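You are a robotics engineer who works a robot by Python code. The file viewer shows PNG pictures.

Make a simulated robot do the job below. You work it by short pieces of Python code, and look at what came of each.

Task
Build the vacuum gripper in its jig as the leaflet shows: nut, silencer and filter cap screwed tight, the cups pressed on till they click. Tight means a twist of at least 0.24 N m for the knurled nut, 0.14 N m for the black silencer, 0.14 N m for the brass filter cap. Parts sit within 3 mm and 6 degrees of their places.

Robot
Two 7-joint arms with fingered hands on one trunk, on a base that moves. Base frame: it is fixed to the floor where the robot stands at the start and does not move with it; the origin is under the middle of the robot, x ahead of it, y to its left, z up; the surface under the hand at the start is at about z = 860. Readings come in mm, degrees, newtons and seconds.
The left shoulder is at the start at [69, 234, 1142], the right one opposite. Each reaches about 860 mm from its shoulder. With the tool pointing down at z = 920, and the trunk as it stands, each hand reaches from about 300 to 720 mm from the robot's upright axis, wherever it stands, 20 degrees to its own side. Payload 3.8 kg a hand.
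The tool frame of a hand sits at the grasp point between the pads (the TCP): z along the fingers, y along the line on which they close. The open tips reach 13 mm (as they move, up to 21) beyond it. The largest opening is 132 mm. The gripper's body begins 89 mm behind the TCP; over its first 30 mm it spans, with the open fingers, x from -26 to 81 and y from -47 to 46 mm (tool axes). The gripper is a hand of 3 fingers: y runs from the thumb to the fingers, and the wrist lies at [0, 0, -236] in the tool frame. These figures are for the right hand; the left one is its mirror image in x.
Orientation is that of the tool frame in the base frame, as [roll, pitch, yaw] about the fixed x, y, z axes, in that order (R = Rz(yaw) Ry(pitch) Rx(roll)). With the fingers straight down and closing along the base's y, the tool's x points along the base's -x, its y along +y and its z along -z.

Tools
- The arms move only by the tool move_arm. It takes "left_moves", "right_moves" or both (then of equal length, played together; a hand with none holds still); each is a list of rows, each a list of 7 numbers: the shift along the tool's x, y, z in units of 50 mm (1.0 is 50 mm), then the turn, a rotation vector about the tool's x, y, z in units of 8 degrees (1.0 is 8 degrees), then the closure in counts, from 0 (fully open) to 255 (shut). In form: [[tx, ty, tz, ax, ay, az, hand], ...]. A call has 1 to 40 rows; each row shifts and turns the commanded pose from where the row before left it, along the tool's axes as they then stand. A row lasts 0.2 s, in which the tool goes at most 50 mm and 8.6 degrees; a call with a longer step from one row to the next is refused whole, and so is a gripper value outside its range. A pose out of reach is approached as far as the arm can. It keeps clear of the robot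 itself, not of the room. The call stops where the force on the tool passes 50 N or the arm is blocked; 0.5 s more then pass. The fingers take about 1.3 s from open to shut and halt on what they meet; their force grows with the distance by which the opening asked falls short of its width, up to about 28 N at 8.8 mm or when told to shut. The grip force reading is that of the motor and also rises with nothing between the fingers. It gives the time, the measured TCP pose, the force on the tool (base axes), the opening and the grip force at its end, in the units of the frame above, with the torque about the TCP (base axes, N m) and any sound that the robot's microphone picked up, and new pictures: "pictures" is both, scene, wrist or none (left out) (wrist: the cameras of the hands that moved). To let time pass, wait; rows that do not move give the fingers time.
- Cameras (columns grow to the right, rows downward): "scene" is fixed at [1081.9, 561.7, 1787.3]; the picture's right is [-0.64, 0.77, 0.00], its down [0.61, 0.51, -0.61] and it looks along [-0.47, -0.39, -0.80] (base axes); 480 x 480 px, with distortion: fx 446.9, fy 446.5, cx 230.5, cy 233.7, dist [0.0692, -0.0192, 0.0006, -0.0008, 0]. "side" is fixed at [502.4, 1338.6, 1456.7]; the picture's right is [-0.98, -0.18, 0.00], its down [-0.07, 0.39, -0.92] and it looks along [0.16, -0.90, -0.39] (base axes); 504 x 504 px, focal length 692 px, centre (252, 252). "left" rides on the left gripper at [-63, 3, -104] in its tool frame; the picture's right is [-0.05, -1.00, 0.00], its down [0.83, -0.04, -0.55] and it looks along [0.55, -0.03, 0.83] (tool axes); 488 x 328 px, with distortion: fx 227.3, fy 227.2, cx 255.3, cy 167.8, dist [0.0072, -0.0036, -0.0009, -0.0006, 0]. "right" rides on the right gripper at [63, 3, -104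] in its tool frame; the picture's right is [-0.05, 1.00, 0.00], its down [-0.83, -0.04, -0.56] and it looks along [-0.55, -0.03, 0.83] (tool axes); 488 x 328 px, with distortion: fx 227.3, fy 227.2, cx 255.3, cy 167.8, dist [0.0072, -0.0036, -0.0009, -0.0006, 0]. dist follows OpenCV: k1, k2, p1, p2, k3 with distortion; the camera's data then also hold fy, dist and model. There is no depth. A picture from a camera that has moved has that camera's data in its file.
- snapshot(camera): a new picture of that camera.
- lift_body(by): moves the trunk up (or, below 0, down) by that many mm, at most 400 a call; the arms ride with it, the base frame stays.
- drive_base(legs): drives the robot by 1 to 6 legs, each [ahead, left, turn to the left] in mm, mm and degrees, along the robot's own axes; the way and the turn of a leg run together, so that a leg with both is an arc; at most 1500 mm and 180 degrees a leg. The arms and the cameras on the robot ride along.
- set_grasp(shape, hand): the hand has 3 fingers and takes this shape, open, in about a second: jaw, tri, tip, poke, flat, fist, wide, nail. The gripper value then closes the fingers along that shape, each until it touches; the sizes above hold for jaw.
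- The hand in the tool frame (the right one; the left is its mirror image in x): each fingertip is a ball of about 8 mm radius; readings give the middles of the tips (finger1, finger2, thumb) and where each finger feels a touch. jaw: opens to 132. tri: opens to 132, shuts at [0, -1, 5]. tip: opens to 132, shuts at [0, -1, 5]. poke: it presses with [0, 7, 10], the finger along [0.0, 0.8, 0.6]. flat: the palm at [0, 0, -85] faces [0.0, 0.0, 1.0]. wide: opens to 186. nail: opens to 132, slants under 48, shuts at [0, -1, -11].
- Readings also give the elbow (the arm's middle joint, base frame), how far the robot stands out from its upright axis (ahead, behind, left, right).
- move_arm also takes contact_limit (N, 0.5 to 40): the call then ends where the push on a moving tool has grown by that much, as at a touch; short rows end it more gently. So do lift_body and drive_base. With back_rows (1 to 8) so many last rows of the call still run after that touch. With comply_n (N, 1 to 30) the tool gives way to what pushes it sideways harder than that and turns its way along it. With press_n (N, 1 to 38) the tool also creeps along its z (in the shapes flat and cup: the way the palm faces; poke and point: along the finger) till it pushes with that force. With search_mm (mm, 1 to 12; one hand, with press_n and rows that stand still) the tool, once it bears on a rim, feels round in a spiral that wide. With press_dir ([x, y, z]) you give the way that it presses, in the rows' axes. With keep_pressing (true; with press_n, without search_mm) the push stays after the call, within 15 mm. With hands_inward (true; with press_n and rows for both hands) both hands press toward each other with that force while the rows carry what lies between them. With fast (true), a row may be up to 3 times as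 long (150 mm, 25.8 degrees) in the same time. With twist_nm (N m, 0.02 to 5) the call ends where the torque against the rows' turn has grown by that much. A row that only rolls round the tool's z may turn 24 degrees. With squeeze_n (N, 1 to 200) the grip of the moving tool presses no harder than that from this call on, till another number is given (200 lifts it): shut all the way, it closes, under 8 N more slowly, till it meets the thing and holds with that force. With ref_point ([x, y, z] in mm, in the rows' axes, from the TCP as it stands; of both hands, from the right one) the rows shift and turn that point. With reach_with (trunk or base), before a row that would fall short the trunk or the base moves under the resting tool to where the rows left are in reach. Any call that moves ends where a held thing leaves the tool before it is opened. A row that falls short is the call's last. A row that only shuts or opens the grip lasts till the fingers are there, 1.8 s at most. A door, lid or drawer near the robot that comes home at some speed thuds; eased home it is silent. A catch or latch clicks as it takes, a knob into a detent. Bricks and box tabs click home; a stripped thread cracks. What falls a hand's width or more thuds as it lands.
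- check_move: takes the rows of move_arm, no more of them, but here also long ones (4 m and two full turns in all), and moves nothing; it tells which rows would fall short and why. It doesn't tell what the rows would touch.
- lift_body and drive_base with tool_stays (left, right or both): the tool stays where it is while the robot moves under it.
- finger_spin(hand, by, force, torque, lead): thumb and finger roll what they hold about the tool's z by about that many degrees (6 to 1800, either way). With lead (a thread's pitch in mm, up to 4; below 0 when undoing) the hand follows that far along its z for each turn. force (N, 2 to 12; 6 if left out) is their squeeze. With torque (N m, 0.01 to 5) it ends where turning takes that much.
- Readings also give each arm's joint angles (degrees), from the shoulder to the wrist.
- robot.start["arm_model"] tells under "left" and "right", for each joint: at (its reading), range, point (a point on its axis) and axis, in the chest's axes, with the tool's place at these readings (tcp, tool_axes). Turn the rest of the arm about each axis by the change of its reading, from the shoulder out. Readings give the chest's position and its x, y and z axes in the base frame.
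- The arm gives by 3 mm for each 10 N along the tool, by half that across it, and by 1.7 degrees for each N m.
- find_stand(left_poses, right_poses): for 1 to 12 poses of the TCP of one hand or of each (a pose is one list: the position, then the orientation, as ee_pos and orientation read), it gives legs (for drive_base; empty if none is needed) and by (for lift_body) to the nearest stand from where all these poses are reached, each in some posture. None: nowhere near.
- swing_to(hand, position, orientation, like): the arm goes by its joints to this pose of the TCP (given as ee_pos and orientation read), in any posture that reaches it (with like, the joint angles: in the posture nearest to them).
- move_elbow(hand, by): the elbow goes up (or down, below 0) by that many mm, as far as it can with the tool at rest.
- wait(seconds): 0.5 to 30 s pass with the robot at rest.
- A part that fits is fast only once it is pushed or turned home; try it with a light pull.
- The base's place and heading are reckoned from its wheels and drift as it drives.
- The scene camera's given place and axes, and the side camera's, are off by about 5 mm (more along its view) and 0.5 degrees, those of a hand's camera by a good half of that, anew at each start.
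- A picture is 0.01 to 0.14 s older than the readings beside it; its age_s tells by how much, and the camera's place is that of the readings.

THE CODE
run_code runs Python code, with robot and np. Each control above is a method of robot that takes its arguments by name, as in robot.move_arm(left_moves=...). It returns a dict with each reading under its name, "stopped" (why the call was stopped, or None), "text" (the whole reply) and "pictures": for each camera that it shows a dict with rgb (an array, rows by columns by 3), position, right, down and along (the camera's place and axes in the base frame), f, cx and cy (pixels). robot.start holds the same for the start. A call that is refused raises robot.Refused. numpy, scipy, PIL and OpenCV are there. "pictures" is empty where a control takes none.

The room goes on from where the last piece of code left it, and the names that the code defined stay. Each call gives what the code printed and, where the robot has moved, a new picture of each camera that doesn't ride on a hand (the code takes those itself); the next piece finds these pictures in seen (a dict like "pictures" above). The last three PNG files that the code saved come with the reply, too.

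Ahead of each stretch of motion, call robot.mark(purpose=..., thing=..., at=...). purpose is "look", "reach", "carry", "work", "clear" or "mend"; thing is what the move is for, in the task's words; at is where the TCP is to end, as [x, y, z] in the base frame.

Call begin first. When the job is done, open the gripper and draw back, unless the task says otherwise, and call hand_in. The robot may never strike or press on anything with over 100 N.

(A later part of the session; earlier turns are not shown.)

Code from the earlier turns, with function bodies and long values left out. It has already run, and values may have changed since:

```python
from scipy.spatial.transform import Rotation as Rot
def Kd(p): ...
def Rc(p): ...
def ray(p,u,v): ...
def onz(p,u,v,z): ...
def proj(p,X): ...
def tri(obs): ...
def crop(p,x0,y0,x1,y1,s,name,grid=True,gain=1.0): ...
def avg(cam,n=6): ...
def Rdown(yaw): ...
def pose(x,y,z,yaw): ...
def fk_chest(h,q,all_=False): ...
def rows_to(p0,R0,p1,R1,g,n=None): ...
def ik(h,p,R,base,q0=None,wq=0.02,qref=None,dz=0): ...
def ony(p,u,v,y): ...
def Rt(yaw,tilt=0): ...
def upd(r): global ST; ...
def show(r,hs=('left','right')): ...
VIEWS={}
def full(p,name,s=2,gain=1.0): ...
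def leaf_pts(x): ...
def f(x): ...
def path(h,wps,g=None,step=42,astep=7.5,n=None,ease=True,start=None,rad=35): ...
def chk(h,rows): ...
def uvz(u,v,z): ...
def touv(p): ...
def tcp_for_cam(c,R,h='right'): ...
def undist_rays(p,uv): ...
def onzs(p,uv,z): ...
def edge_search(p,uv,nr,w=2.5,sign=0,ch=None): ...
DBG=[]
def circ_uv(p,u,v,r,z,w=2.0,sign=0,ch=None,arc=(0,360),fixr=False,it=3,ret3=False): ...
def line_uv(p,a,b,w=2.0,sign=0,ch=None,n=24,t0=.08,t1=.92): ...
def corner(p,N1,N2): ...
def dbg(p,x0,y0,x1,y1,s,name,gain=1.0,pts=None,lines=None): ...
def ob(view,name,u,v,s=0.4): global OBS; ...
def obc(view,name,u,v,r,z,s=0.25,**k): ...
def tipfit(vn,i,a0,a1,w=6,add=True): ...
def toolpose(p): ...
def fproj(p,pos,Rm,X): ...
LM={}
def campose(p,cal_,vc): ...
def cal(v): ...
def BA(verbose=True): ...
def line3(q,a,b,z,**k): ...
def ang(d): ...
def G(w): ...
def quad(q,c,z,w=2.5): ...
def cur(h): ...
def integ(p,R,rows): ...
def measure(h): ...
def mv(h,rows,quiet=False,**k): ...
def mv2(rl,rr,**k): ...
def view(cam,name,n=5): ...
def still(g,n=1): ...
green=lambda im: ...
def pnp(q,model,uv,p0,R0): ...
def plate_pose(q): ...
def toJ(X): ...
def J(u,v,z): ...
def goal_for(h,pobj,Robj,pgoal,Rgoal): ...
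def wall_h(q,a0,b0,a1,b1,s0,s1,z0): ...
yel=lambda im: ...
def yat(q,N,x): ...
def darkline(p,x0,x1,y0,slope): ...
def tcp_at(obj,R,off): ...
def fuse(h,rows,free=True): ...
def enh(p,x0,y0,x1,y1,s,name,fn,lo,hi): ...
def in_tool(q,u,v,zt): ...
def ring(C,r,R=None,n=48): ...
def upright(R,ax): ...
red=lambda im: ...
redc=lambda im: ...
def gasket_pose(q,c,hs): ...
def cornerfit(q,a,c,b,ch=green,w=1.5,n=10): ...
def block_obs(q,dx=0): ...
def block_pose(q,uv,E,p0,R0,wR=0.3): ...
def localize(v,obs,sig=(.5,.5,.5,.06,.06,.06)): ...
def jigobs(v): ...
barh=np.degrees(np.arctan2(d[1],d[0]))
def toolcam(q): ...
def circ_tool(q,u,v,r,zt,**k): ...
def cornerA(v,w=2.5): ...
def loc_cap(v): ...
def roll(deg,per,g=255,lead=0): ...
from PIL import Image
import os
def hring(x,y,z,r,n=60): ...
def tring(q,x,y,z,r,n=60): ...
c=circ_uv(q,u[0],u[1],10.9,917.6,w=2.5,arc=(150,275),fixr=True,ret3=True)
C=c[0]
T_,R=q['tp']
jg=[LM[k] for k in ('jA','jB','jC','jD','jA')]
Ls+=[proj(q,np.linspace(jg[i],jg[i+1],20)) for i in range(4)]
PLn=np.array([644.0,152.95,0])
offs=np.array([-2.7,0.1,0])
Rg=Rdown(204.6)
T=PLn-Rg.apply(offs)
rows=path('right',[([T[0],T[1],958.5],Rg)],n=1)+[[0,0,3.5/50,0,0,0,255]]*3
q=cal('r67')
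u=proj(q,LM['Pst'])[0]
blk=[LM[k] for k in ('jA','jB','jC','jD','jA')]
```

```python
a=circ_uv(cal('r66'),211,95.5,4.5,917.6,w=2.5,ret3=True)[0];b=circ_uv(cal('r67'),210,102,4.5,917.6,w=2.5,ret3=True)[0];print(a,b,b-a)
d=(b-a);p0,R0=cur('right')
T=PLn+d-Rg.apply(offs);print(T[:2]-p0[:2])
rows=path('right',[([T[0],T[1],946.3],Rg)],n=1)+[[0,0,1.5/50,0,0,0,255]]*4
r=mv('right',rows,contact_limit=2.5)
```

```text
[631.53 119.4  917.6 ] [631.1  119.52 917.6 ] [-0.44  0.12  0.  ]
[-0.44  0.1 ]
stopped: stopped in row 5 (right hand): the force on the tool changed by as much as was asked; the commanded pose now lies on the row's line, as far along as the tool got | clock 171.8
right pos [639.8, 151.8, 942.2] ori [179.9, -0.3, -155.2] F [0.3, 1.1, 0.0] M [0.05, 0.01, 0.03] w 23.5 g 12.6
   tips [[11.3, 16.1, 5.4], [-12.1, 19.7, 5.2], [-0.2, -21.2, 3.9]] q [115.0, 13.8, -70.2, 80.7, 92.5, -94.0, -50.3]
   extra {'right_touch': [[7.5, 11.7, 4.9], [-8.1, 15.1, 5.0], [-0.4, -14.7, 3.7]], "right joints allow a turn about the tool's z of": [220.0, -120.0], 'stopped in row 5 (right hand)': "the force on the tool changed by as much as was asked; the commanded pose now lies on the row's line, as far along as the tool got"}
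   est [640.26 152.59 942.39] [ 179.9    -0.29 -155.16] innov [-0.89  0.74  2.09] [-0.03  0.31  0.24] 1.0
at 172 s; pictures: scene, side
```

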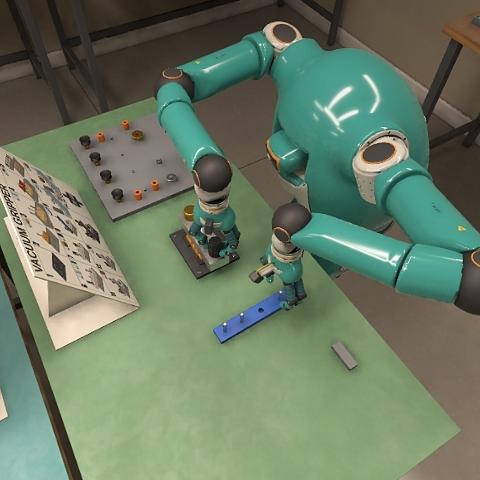

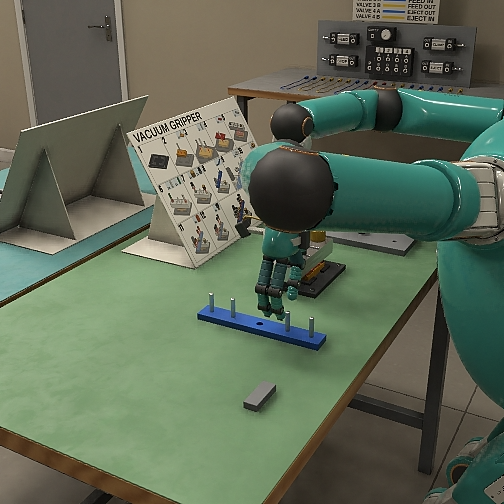

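```python
p=view('right','r68',6);q=cal('r68');DBG.clear()
c=circ_tool(q,253.5,190,13.6,-24,w=4);print(c)
robot.mark(purpose='work',thing='black silencer',at=[644,153,941])
r=mv('right',roll(205,8.3),press_n=3,twist_nm=0.12,ref_point=[float(c[0][0])+0.2,float(c[0][1]),0.0])
p=view('right','r69',6);q=cal('r69');DBG.clear()
c=circ_tool(q,253.5,190,13.6,-24,w=4);print(c)
dbg(q,0,0,488,328,2,'a.png',1.3)
```

```text
(array([ -3.42,  -0.15, -24.  ]), np.float64(13.892433801495454), np.float64(0.08073246415590135))
stopped: None | clock 177.3
right pos [647.5, 152.8, 940.7] ori [179.9, -0.1, -0.4] F [0.8, 2.8, 2.3] M [0.02, -0.02, -0.01] w 24.9 g 15.1
   tips [[11.3, 16.1, 5.4], [-12.1, 19.7, 5.2], [-0.2, -21.2, 3.9]] q [112.3, 11.8, -66.5, 78.8, 88.2, -97.4, 153.7]
   extra {'right_touch': [[7.2, 11.7, 5.2], [-8.4, 15.3, 4.7], [0.1, -14.8, 4.1]], "right joints allow a turn about the tool's z of": [20.0, -320.0]}
   est [646.58 153.18 941.43] [179.84  -0.03  -0.32] innov [ 6.32  0.59 -0.96] [-0.13 -0.34 -0.15] 1.0
(array([ -4.04,  -0.14, -24.  ]), np.float64(13.973628392536487), np.float64(0.12269295988473775))
at 177 s; pictures: scene, side, a.png
```

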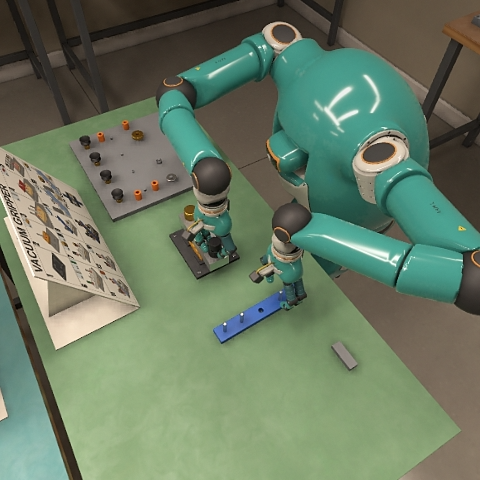

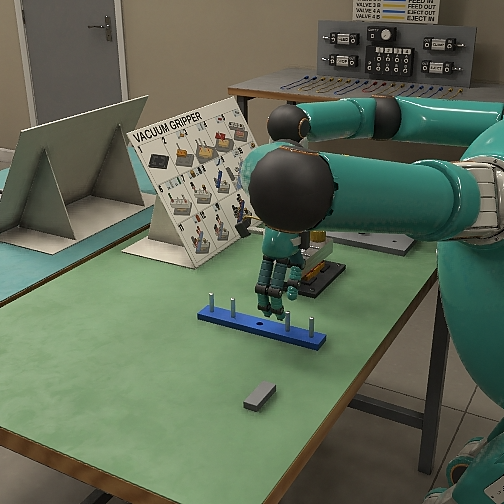

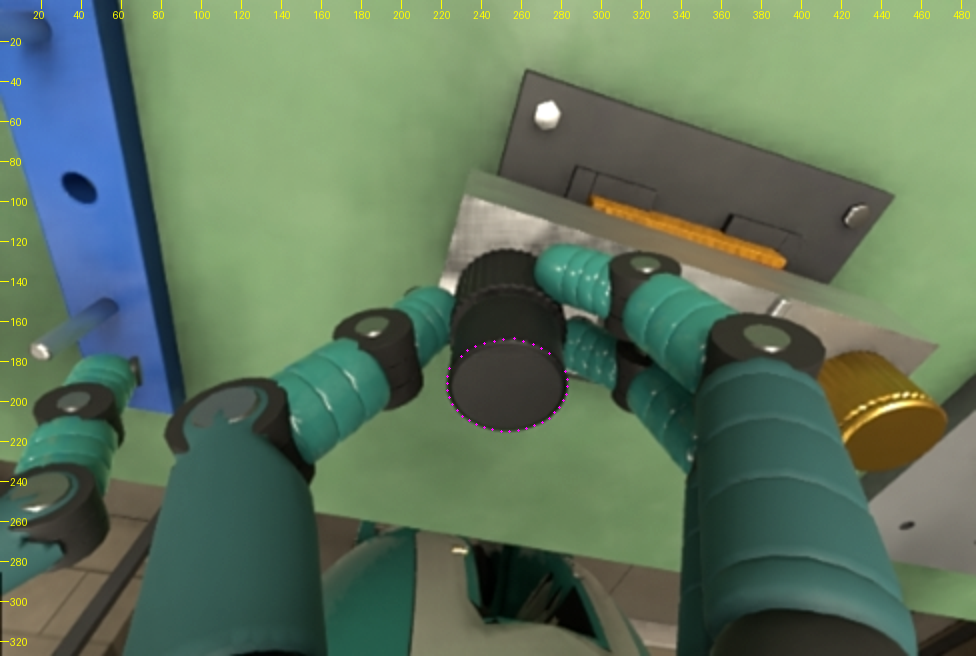

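```python
robot.mark(purpose='work',thing='black silencer',at=[643.3,153.2,939.5])
g=G(34)
rows=[[0,0,-1.0/50,0,0,0,g],[-3.3/50,0.3/50,0,0,0,8/-8,g]]+roll(-305,24,g)+still(255,2)
r=mv('right',rows)
p=view('right','r70',4);q=cal('r70');DBG.clear()
c=circ_tool(q,253.5,187,13.6,-24,w=4);print(c)
if np.linalg.norm(c[0][:2])<2.2:
    r=mv('right',roll(320,16),press_n=3,twist_nm=0.12)
```

```text
stopped: None | clock 182.0
right pos [643.4, 153.0, 940.6] ori [179.8, -0.2, -47.3] F [-0.6, 0.0, -0.3] M [0.0, 0.01, -0.04] w 26.1 g 10.2
   tips [[12.2, 17.5, 5.1], [-12.1, 19.3, 4.6], [0.0, -23.7, 3.7]] q [112.5, 12.4, -67.2, 79.9, 88.9, -96.8, -158.6]
   extra {'left_mean force': [-0.06, -0.17, -0.47], 'right_mean force': [0.38, -0.09, 0.52], 'right_touch': [[6.9, 12.4, 5.6], [-9.2, 14.6, 5.7], [-1.7, -15.7, 3.6]], "right joints allow a turn about the tool's z of": [330.0, -10.0]}
   est [642.76 152.83 940.96] [179.79  -0.17 -47.24] innov [-0.58 -0.08 -1.63] [-0.13  0.07  0.08] 0.9
(array([ -2.57,  -0.47, -24.  ]), np.float64(14.05773943809338), np.float64(0.12639886841023243))
at 182 s; pictures: scene, side
```

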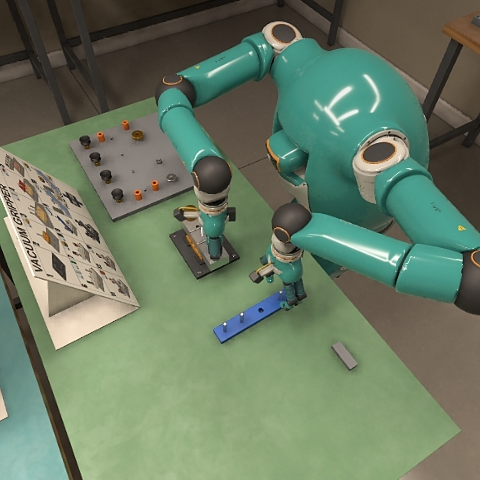

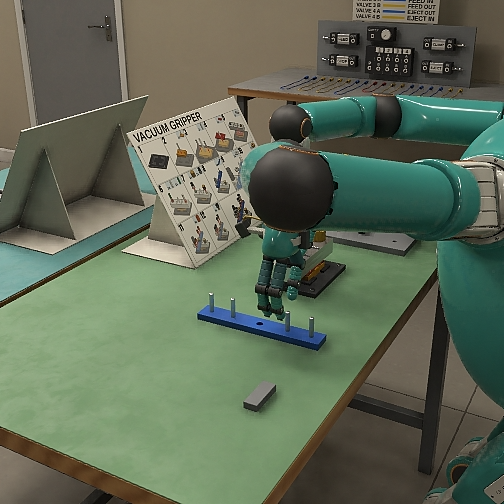

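```python
ims=[]
for v in ('r58','r66','r69','r70'):
    q=cal(v);DBG.clear()
    u=proj(q,tring(q,-1.5 if v!='r58' else 0,0,19.5,0,2))[0]
    c=circ_tool(q,u[0],u[1],15.8,19.5,w=3.5,arc=(330,440),fixr=True);print(v,c)
    dbg(q,215,105,295,225,5,'t.png',2.0,lines=[proj(q,tring(q,0,0,19.5,15.8))]);ims.append(Image.open('t.png').copy())
W=Image.new('RGB',(sum(i.width for i in ims),ims[0].height));x=0
for i in ims: W.paste(i,(x,0));x+=i.width
W.save('a.png');os.remove('t.png')
```

```text
r58 (array([ 0.52, -0.06, 19.5 ]), np.float64(15.800169890564389), np.float64(0.12180719958513382))
r66 (array([-2.76, -0.41, 19.5 ]), np.float64(15.800022887914137), np.float64(0.19953437144574443))
r69 (array([-3.18, -0.46, 19.5 ]), np.float64(15.800158930172842), np.float64(0.10479621144272279))
r70 (array([-1.73, -0.86, 19.5 ]), np.float64(15.800188035341769), np.float64(0.09819897549545986))
at 182 s; pictures: a.png
```

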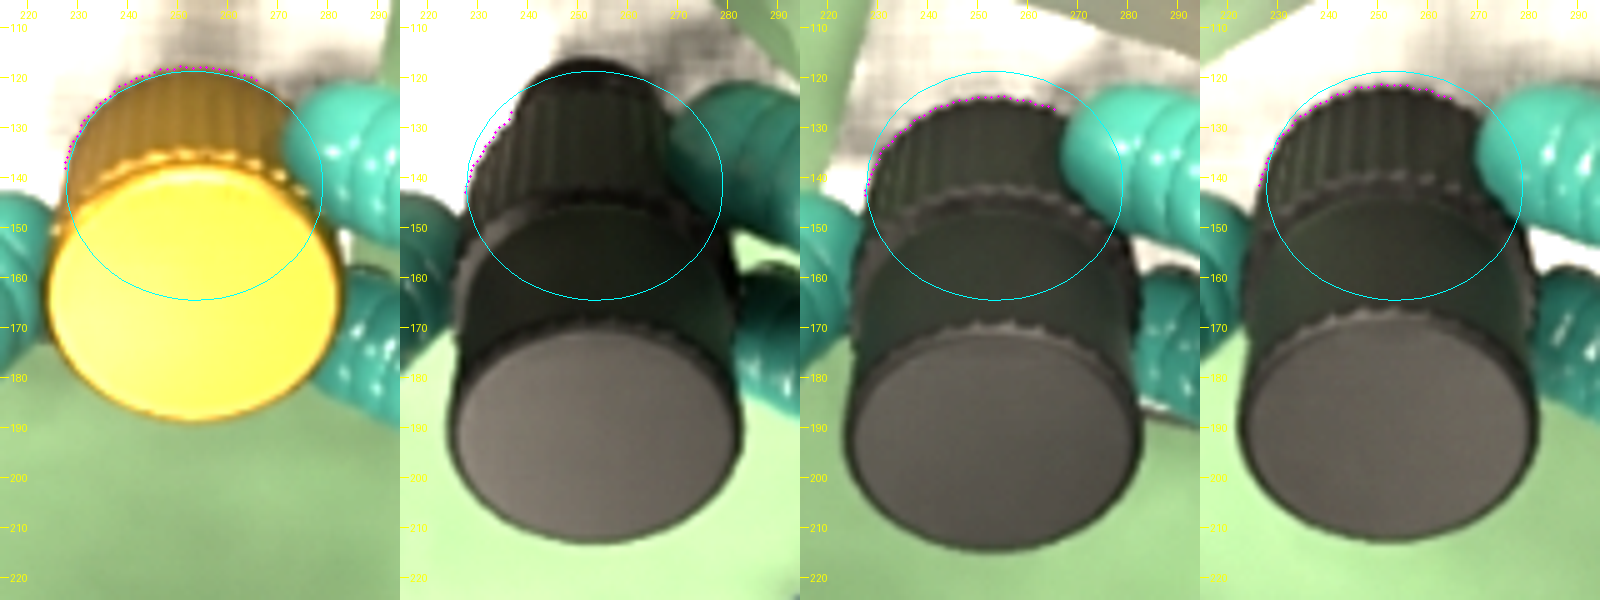

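```python
r=mv('right',roll(320,14),press_n=3,twist_nm=0.12)
def silfit(v):
    q=cal(v);DBG.clear()
    t=circ_tool(q,253.5,188,13.9,-24,w=5)
    u=proj(q,tring(q,-1.,0,19.5,0,2))[0]
    b=circ_tool(q,u[0],u[1],15.8,19.5,w=4,arc=(330,440),fixr=True)
    dl=(b[0][0]-t[0][0])/0.42
    print(v,'top',t[0],round(t[1],2),'bot',b[0],'delta',round(dl,2),'x',round(b[0][0]+.38*dl,2),'bottom z',round(q['tp'][0][2]-19.5+dl,2))
p=view('right','r71',6);silfit('r71');silfit('r70');silfit('r68')
full(p,'a.png',2)
```

```text
stopped: None | clock 187.0
right pos [645.4, 152.4, 939.2] ori [179.9, 0.0, -7.4] F [2.3, 1.8, 2.2] M [0.0, -0.03, 0.06] w 24.8 g 15.4
   tips [[11.9, 16.2, 4.7], [-12.1, 19.3, 4.6], [0.2, -21.5, 4.7]] q [101.1, 5.4, -51.4, 79.4, 71.9, -111.0, 158.6]
   extra {'right_touch': [[7.0, 13.2, 3.8], [-9.2, 13.9, 3.8], [-1.2, -16.9, 4.0]], "right joints allow a turn about the tool's z of": [10.0, -330.0]}
   est [643.98 152.38 938.71] [179.92   0.02  -7.35] innov [ 1.22 -0.45 -2.25] [ 0.2  -0.01 -0.1 ] 1.0
r71 top [ -3.45  -0.72 -24.  ] 14.15 bot [-2.16 -1.03 19.5 ] delta 3.09 x -0.98 bottom z 922.29
r70 top [ -2.56  -0.47 -24.  ] 14.06 bot [-1.73 -0.86 19.5 ] delta 1.98 x -0.98 bottom z 923.44
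r68 top [ -3.42  -0.15 -24.  ] 13.9 bot [-2.77 -0.21 19.5 ] delta 1.54 x -2.19 bottom z 924.43
at 187 s; pictures: scene, side, a.png
```

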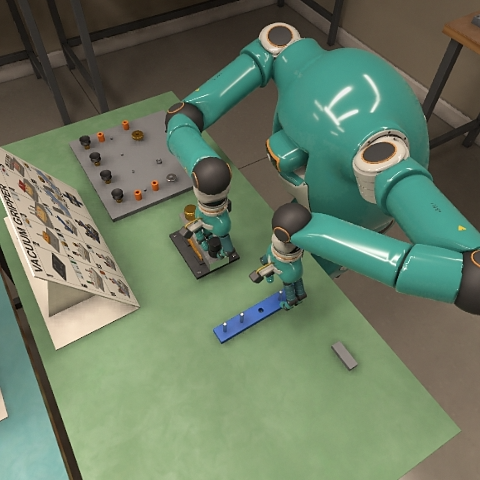

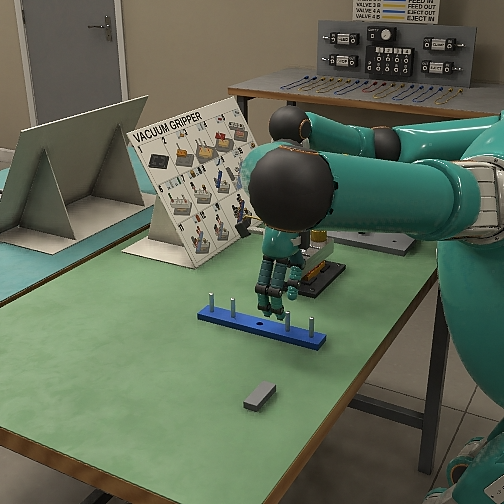

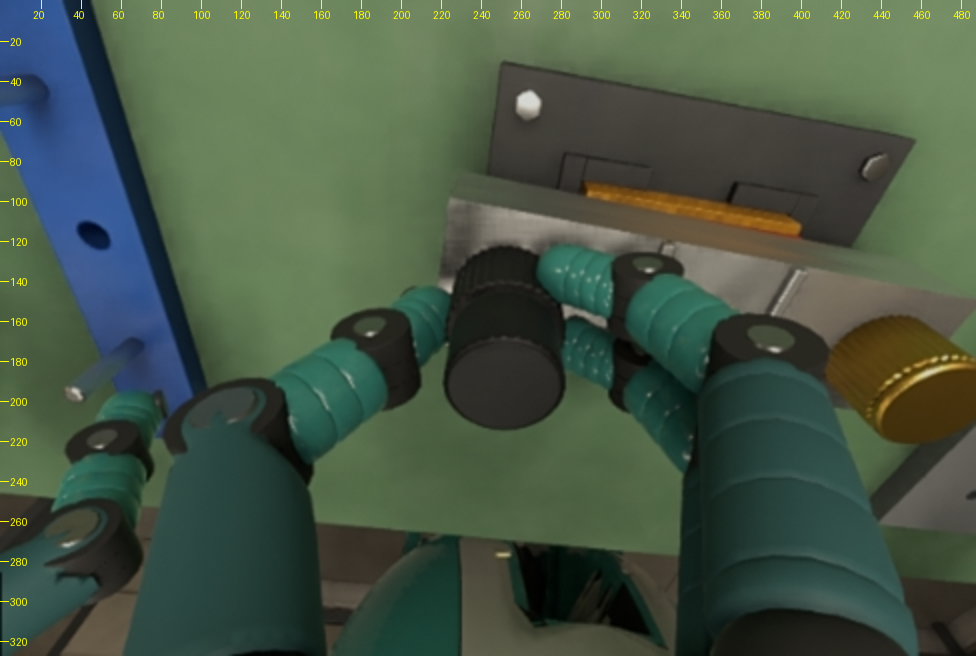

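```python
robot.mark(purpose='work',thing='black silencer',at=[643.5,153.2,939])
g=G(34)
rows=[[0,0,-0.8/50,0,0,0,g],[-0.6/50,-0.5/50,-2/50,0,0,-1,g]]+roll(-310,24,g)+still(255,2)
r=mv('right',rows)
p=view('right','r72',5);silfit('r72')
r=mv('right',roll(320,14),press_n=2.5,twist_nm=0.12)
p=view('right','r73',5);silfit('r73')
```

```text
stopped: None | clock 192.3
right pos [642.1, 153.4, 940.3] ori [179.7, 0.1, -48.9] F [-0.1, 0.3, 0.4] M [-0.01, 0.0, 0.0] w 24.5 g 10.9
   tips [[11.9, 18.2, 4.7], [-11.9, 17.0, 5.0], [0.2, -21.5, 4.7]] q [112.5, 12.3, -67.2, 79.8, 89.0, -96.9, -156.9]
   extra {'left_mean force': [0.13, -0.21, -0.12], 'right_mean force': [-0.65, -0.42, 0.16], 'right_touch': [[10.3, 13.0, 5.2], [-8.8, 12.2, 5.3], [-0.5, -16.2, 4.2]], "right joints allow a turn about the tool's z of": [330.0, -10.0]}
   est [641.67 154.09 940.13] [179.64   0.06 -48.9 ] innov [-1.78  1.13 -1.38] [-0.11  0.29  0.45] 1.0
r72 top [ -0.08  -0.29 -24.  ] 13.99 bot [ 0.72 -0.79 19.5 ] delta 1.89 x 1.43 bottom z 922.51
stopped: None | clock 197.4
right pos [643.1, 152.8, 936.6] ori [179.6, 0.1, -9.0] F [-2.0, -1.7, 3.4] M [-0.05, 0.0, 0.08] w 24.4 g 15.3
   tips [[11.9, 18.2, 4.7], [-11.9, 17.0, 5.0], [0.3, -21.3, 2.8]] q [101.0, 5.3, -51.4, 79.7, 71.9, -111.3, 160.7]
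   extra {'right_touch': [[9.2, 13.3, 4.9], [-8.7, 12.9, 5.1], [-0.3, -15.1, 3.0]], "right joints allow a turn about the tool's z of": [10.0, -330.0]}
   est [641.95 152.52 937.02] [179.68   0.14  -8.97] innov [ 0.28 -1.57 -3.1 ] [-0.1  -0.12 -0.07] 1.0
r73 top [ -0.85  -0.62 -24.  ] 14.1 bot [ 0.3  -1.03 19.5 ] delta 2.75 x 1.34 bottom z 920.27
at 197 s; pictures: scene, side
```

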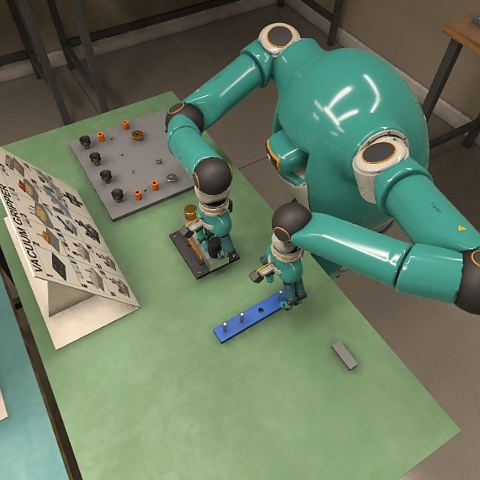

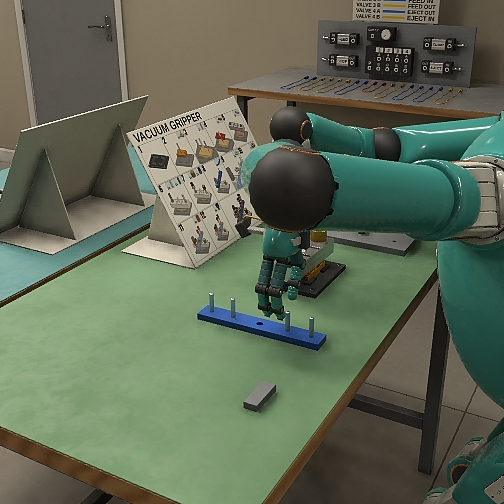

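```python
robot.mark(purpose='work',thing='black silencer',at=[643.3,153.2,937.5])
g=G(34)
rows=[[0,0,-1.0/50,0,0,0,g],[1.0/50,-0.2/50,-2/50,0,0,-1,g]]+roll(-314,24,g)+still(255,3)
r=mv('right',rows)
p=view('right','r74',5);silfit('r74')
r=mv('right',roll(320,9),press_n=2.5,twist_nm=0.16)
p=view('right','r75',5);silfit('r75')
print([l for l in r['text'].split('\n') if 'sound' in l or 'heard' in l])
```

```text
stopped: None | clock 202.6
right pos [644.3, 152.0, 939.9] ori [179.8, 0.0, -46.8] F [-0.7, -0.2, 0.9] M [-0.02, 0.03, 0.01] w 25.6 g 12.1
   tips [[11.9, 18.2, 4.7], [-12.0, 20.0, 4.6], [0.3, -21.3, 2.8]] q [112.3, 12.2, -67.0, 79.5, 88.6, -96.9, -159.3]
   extra {'left_mean force': [-0.09, 0.14, 0.07], 'right_mean force': [-0.49, -0.43, -0.12], 'right_touch': [[8.3, 14.0, 4.8], [-9.9, 15.1, 5.0], [0.5, -15.0, 4.4]], "right joints allow a turn about the tool's z of": [330.0, -10.0]}
   est [643.21 152.67 940.03] [179.79  -0.03 -46.82] innov [0.26 0.11 0.02] [ 0.14 -0.06  0.17] 0.9
r74 top [ -0.64   0.59 -24.  ] 13.73 bot [-0.53  0.27 19.5 ] delta 0.25 x -0.44 bottom z 920.78
stopped: stopped in row 29 (right hand): the torque grew by the amount asked; the commanded pose is now the measured one | clock 208.8
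right pos [646.2, 154.4, 938.4] ori [179.8, -0.2, 69.9] F [0.6, 0.7, -0.6] M [-0.02, 0.01, -0.03] w 24.9 g 15.2
   tips [[11.7, 17.0, 3.9], [-12.3, 18.9, 4.8], [-0.5, -21.2, 2.8]] q [104.7, 7.8, -56.5, 79.2, 77.6, -106.1, 82.7]
   extra {'right_touch': [[8.6, 12.7, 3.4], [-9.5, 14.0, 5.1], [-1.0, -14.7, 2.6]], "right joints allow a turn about the tool's z of": [90.0, -250.0], 'stopped in row 29 (right hand)': 'the torque grew by the amount asked; the commanded pose is now the measured one'}
   est [645.45 154.15 938.08] [179.86  -0.11  69.92] innov [ 2.23  1.47 -1.95] [ 0.17 -0.19 76.75] 1.0
r75 top [ -1.03   0.34 -24.  ] 13.84 bot [-0.98  0.14 19.5 ] delta 0.12 x -0.93 bottom z 918.71
[]
at 209 s; pictures: scene, side
```

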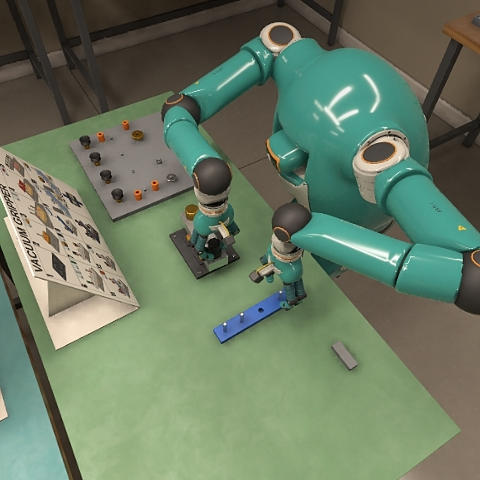

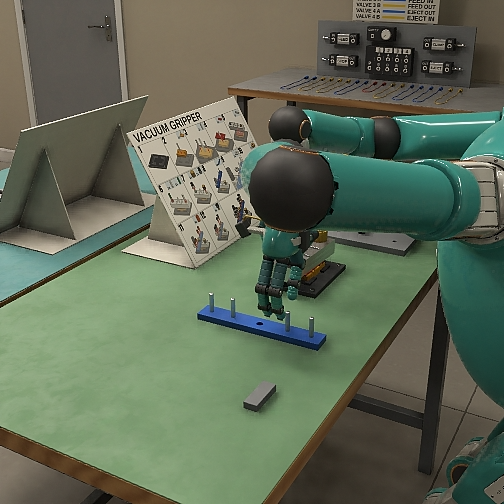

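```python
r=mv('right',roll(12,3)+still(255,2),twist_nm=0.24)
print([l for l in r['text'].split('\n') if 'sound' in l or 'heard' in l])
```

```text
stopped: stopped in row 4 (right hand): the torque grew by the amount asked; the commanded pose is now the measured one | clock 210.4
right pos [646.9, 153.9, 939.2] ori [180.0, -0.1, 60.3] F [1.0, 0.8, -0.3] M [-0.02, -0.02, 0.17] w 24.6 g 15.0
   tips [[12.0, 16.8, 5.4], [-11.6, 20.2, 5.5], [-0.5, -21.2, 2.8]] q [108.4, 10.0, -61.7, 79.2, 83.1, -101.3, 93.1]
   extra {'right_touch': [[6.9, 12.6, 3.7], [-8.8, 14.4, 6.1], [-0.9, -15.2, 3.2]], "right joints allow a turn about the tool's z of": [80.0, -260.0], 'stopped in row 4 (right hand)': 'the torque grew by the amount asked; the commanded pose is now the measured one'}
   est [646.5  154.61 939.03] [179.93  -0.12  60.36] innov [1.06 0.47 0.95] [0.01 0.05 2.44] 1.0
[]
at 210 s; pictures: scene, side
```

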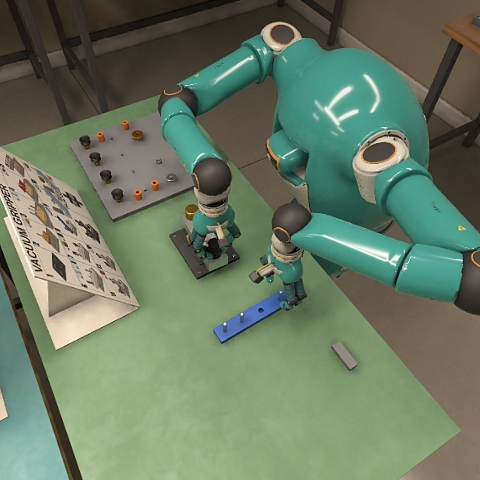

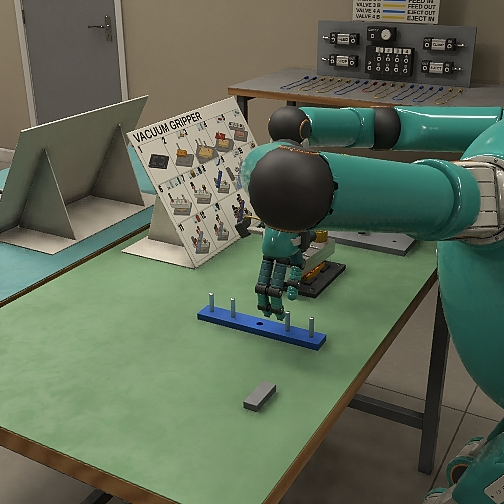

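```python
p=view('right','r76',6);q=cal('r76');DBG.clear();silfit('r76')
blk=[LM[k]*[1,1,0]+[0,0,917.6] for k in ('bA','bC','bD','bB','bA')]
Ls=[proj(q,np.linspace(blk[i],blk[i+1],20)) for i in range(4)]
jg=[LM[k] for k in ('jA','jB','jC','jD','jA')]
Ls+=[proj(q,np.linspace(jg[i],jg[i+1],20)) for i in range(4)]
dbg(q,0,0,488,328,3,'a.png',1.2,lines=Ls)
p=view('scene','c76',8); crop(p,160,190,250,290,9,'b.png')
crop(VIEWS['c58'],160,190,250,290,9,'c.png')
```

```text
r76 top [ -1.96   0.32 -24.  ] 13.65 bot [-1.71  0.22 19.5 ] delta 0.6 x -1.48 bottom z 920.13
at 210 s; pictures: a.png, b.png, c.png
```

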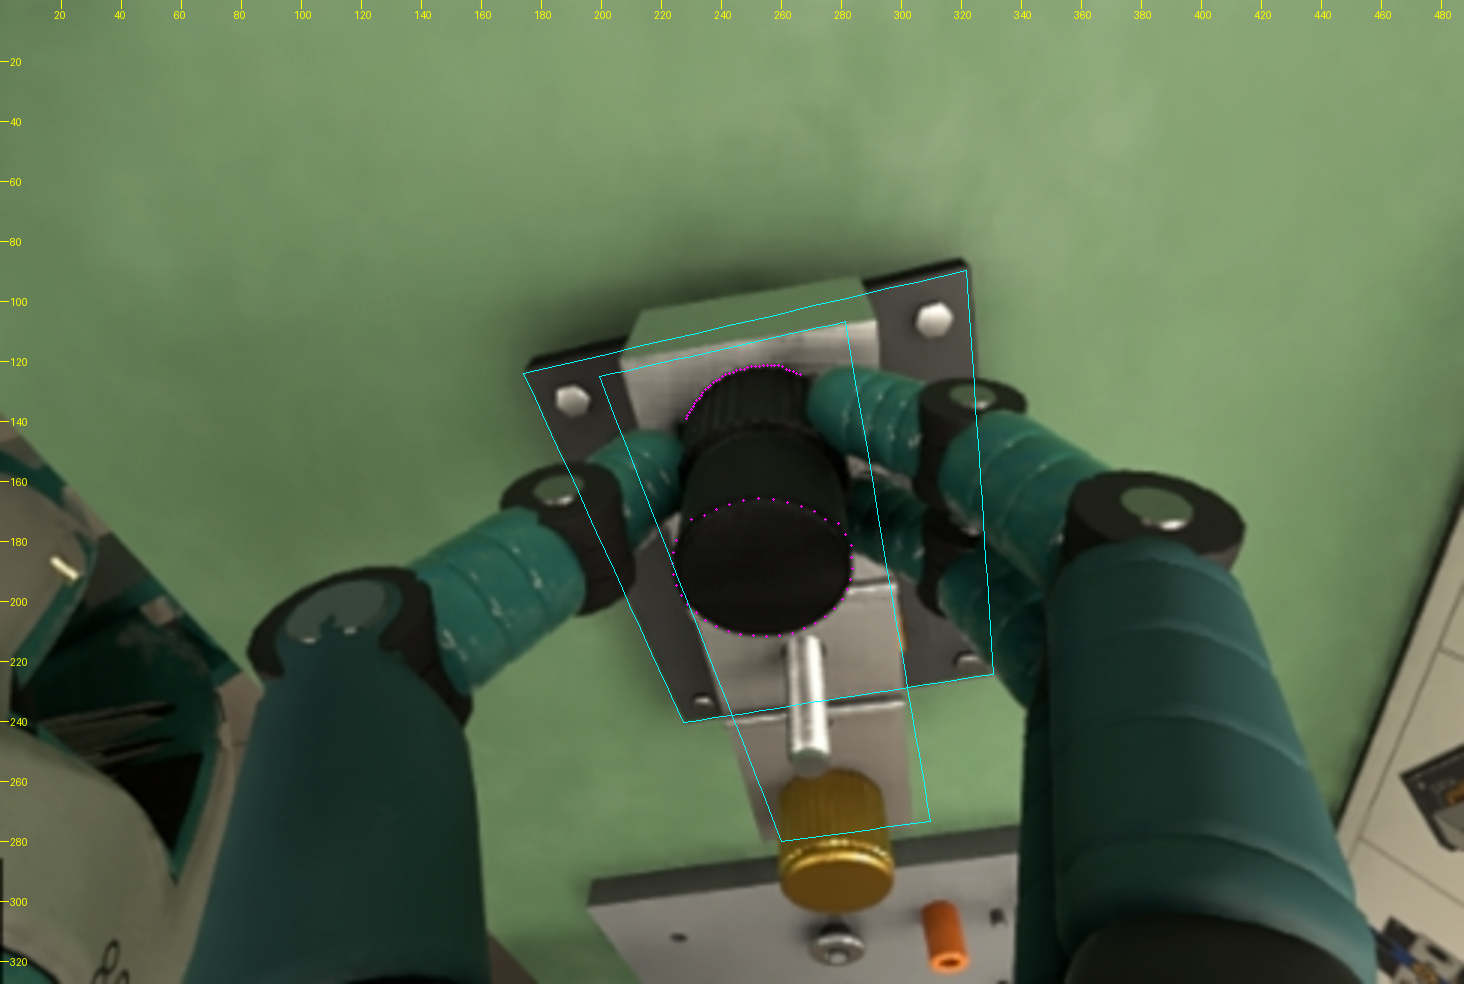

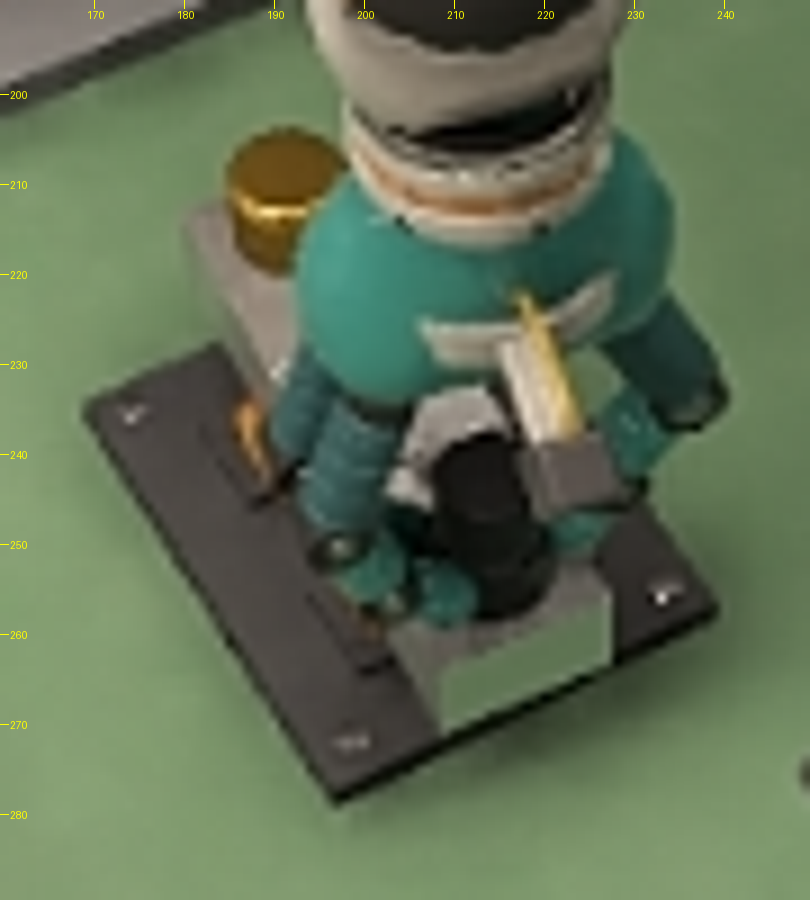

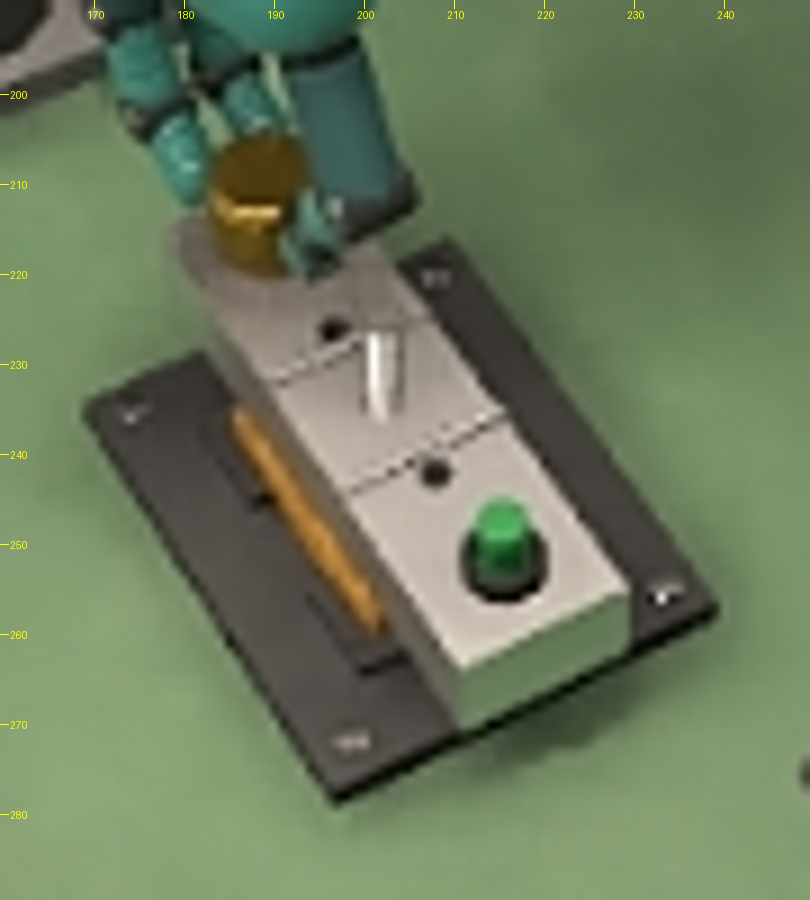

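```python
q=cal('r76');DBG.clear()
jB=corner(q,line_uv(q,(174,124),(205,117),w=2),line_uv(q,(174,124),(188,155),w=2))
jC=corner(q,line_uv(q,(321,90),(290,97),w=2),line_uv(q,(322,90),(324,122),w=2))
print(jB,jC,proj(q,LM['jB']),proj(q,LM['jC']))
D_=corner(q,line_uv(q,(206,119),(292,107),w=2),line_uv(q,(206,119),(211.5,141),w=2))
C_=corner(q,line_uv(q,(206,119),(292,107),w=2),line_uv(q,(292,107),(292.5,122),w=2))
N1=line_uv(q,(298.5,196),(304,272),w=2);N2=line_uv(q,(234,212),(253,279),w=2)
D3=onz(q,*D_,917.6);C3=onz(q,*C_,917.6);print(D3,C3,np.linalg.norm(C3-D3),np.degrees(np.arctan2(*(C3-D3)[[1,0]])))
for N in (N1,N2):
    d=np.cross(N,[0,0,1]);d*=np.sign(d[1]);print(np.degrees(np.arctan2(d[1],d[0])))
m=(C3+D3)/2;print('heading by stud',np.degrees(np.arctan2(m[1]-92.9,m[0]-620)))
u=proj(q,LM['Pst'])[0];print('stud',circ_uv(q,u[0],u[1],4.6,951.7,w=2.5,ret3=True))
dbg(q,160,80,340,310,5,'a.png',1.2)
```

```text
[173.5  122.93] [323.17  87.91] [[174.11 123.88]] [[321.76  89.67]]
[630.61 181.87 917.6 ] [677.08 162.21 917.6 ] 50.4602065670237 -22.92502715793269
66.55167681571986
67.1322758780275
heading by stud 66.84374604967184
stud (array([620.29,  94.01, 951.7 ]), np.float64(5.095072503937287), np.float64(0.2991589527882488))
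at 210 s; pictures: a.png
```

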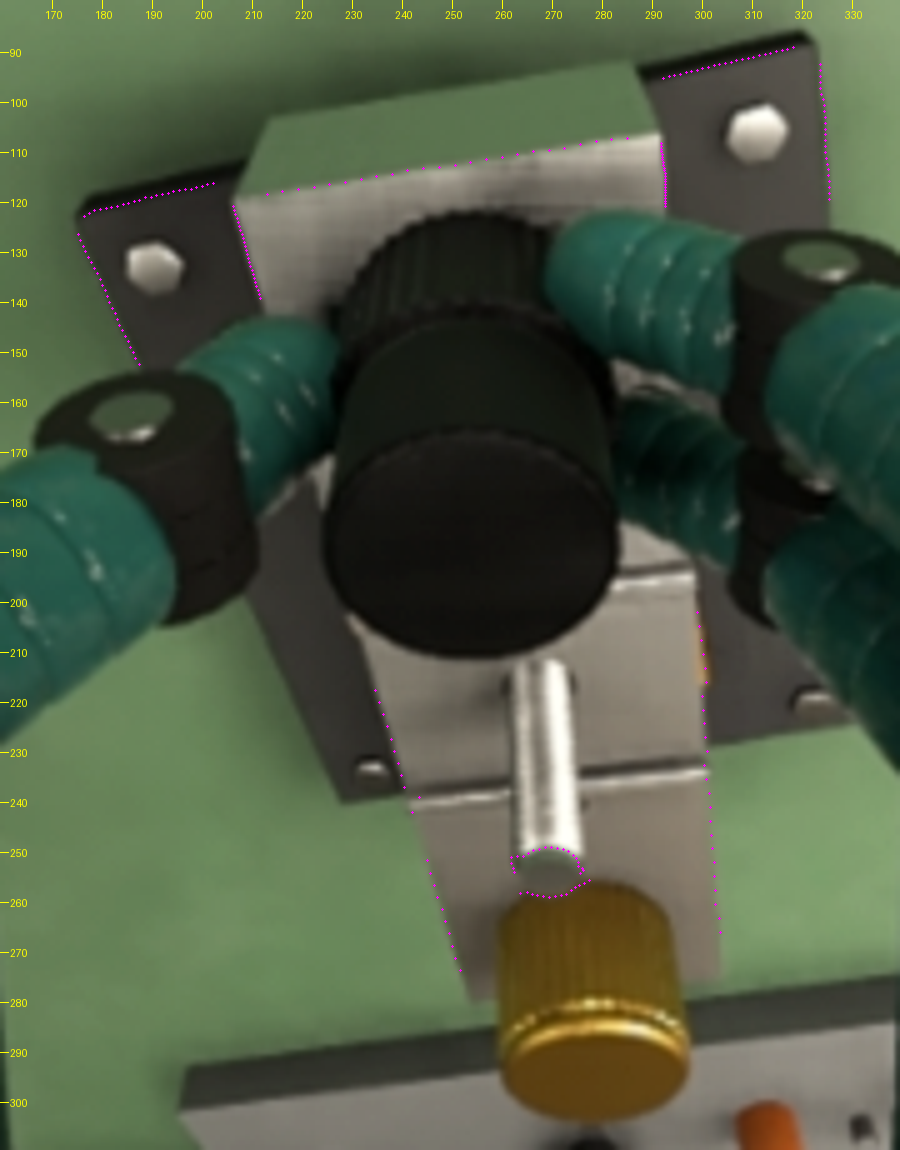

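```python
p0,R0=cur('right');St=np.array([620.0,92.9,0])
Rz=Rot.from_euler('z',4.3,degrees=True)
T=St+Rz.apply(p0-St)
robot.mark(purpose='work',thing='white block',at=list(T))
r=mv('right',path('right',[(T,Rot.from_euler('z',8.3,degrees=True)*R0)],n=4)+still(255,1))
p=view('right','r77',6);q=cal('r77');DBG.clear()
blk=[LM[k]*[1,1,0]+[0,0,917.6] for k in ('bA','bC','bD','bB','bA')]
Ls=[proj(q,np.linspace(blk[i],blk[i+1],20)) for i in range(4)]
Ls+=[proj(q,np.linspace(jg[i],jg[i+1],20)) for i in range(4)]
dbg(q,160,80,340,310,5,'a.png',1.2,lines=Ls)
```

```text
stopped: None | clock 211.6
right pos [641.0, 158.3, 938.5] ori [180.0, -0.2, 68.2] F [0.5, -0.5, 0.6] M [-0.04, -0.02, -0.05] w 23.9 g 10.4
   tips [[12.0, 16.8, 5.4], [-11.8, 20.5, 6.7], [-0.8, -21.3, 5.2]] q [108.3, 10.1, -61.8, 80.4, 83.3, -101.4, 86.4]
   extra {'right_touch': [[7.2, 12.7, 4.3], [-9.7, 14.2, 6.3], [-2.5, -14.6, 2.9]], "right joints allow a turn about the tool's z of": [90.0, -250.0]}
   est [641.42 156.59 938.71] [179.95  -0.16  68.41] innov [-0.69  0.29 -0.58] [ 0.07  0.   -0.46] 0.55
at 212 s; pictures: scene, side, a.png
```

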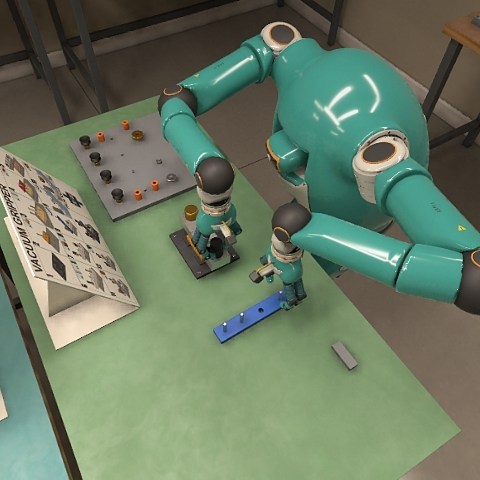

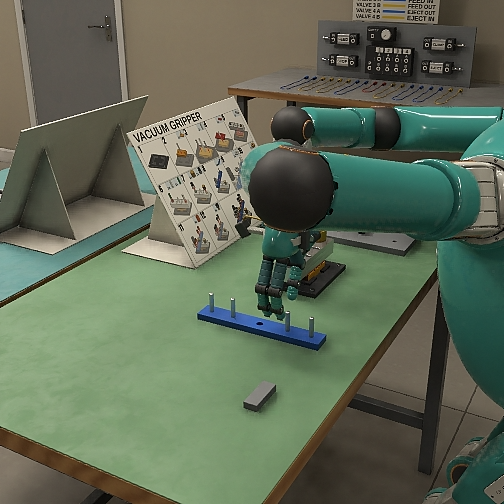

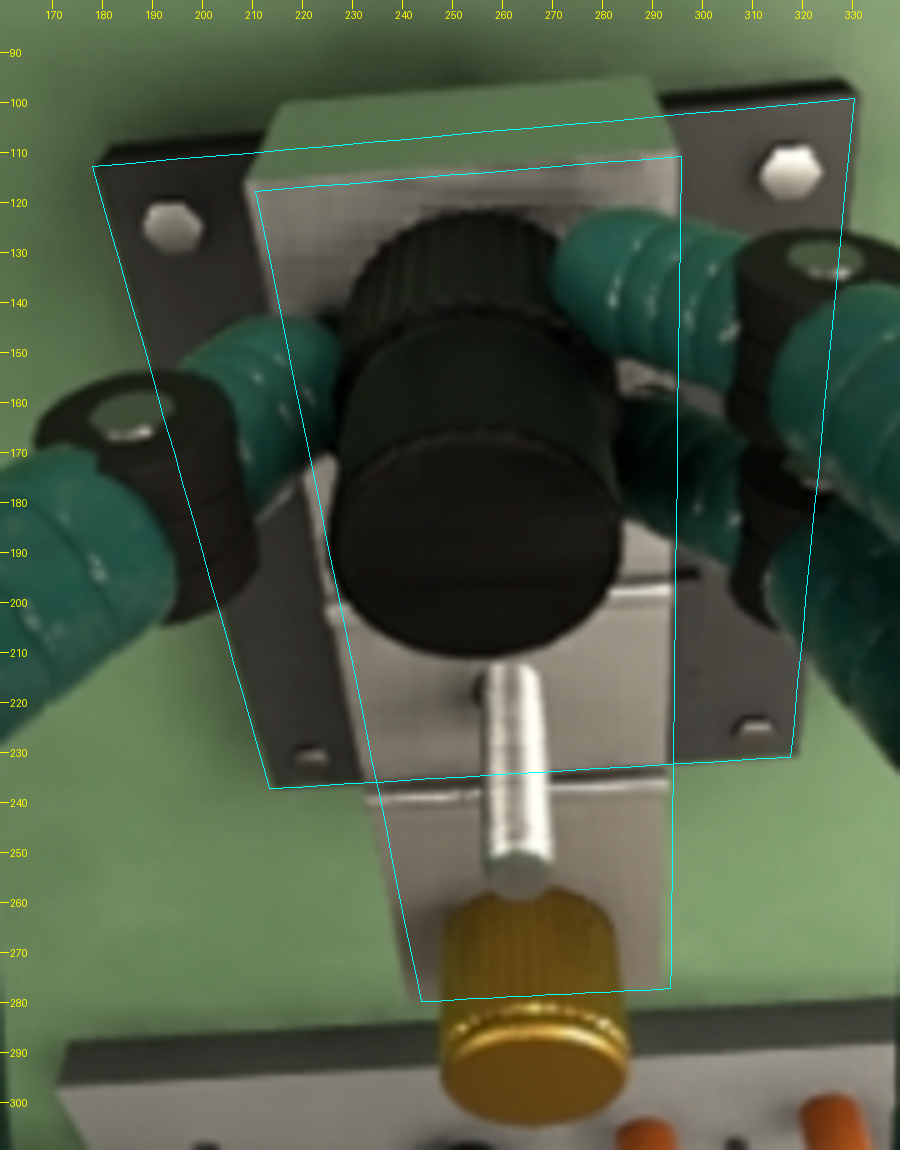

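```python
p=view('left','l78',6);q=cal('l78');DBG.clear()
BDv=np.array([np.cos(np.radians(barh)),np.sin(np.radians(barh)),0]);BN=np.array([-BDv[1],BDv[0],0])
bh=LM['bh']
def rect(C,d,n,a,b): 
    P=[C+d*a+n*b,C+d*a-n*b,C-d*a-n*b,C-d*a+n*b,C+d*a+n*b];return np.concatenate([np.linspace(P[i],P[i+1],20) for i in range(4)])
dbg(q,0,0,488,328,3,'a.png',1.2,pts=[proj(q,LM[k])[0] for k in ('bh','p1','p2','p3','p4')],lines=[proj(q,rect(bh,BDv,BN,115,17))])
ims=[]
for v in ('r58','r63','r77'):
    q=cal(v);u,w=proj(q,LM['washer'])[0].round().astype(int);u=int(np.clip(u,28,459));w=int(np.clip(w,28,299))
    crop(q,u-28,w-28,u+28,w+28,8,'t.png',gain=1.3);ims.append(Image.open('t.png').copy())
W=Image.new('RGB',(sum(i.width for i in ims),ims[0].height));x=0
for i in ims: W.paste(i,(x,0));x+=i.width
W.save('b.png');os.remove('t.png')
```

```text
at 212 s; pictures: a.png, b.png
```

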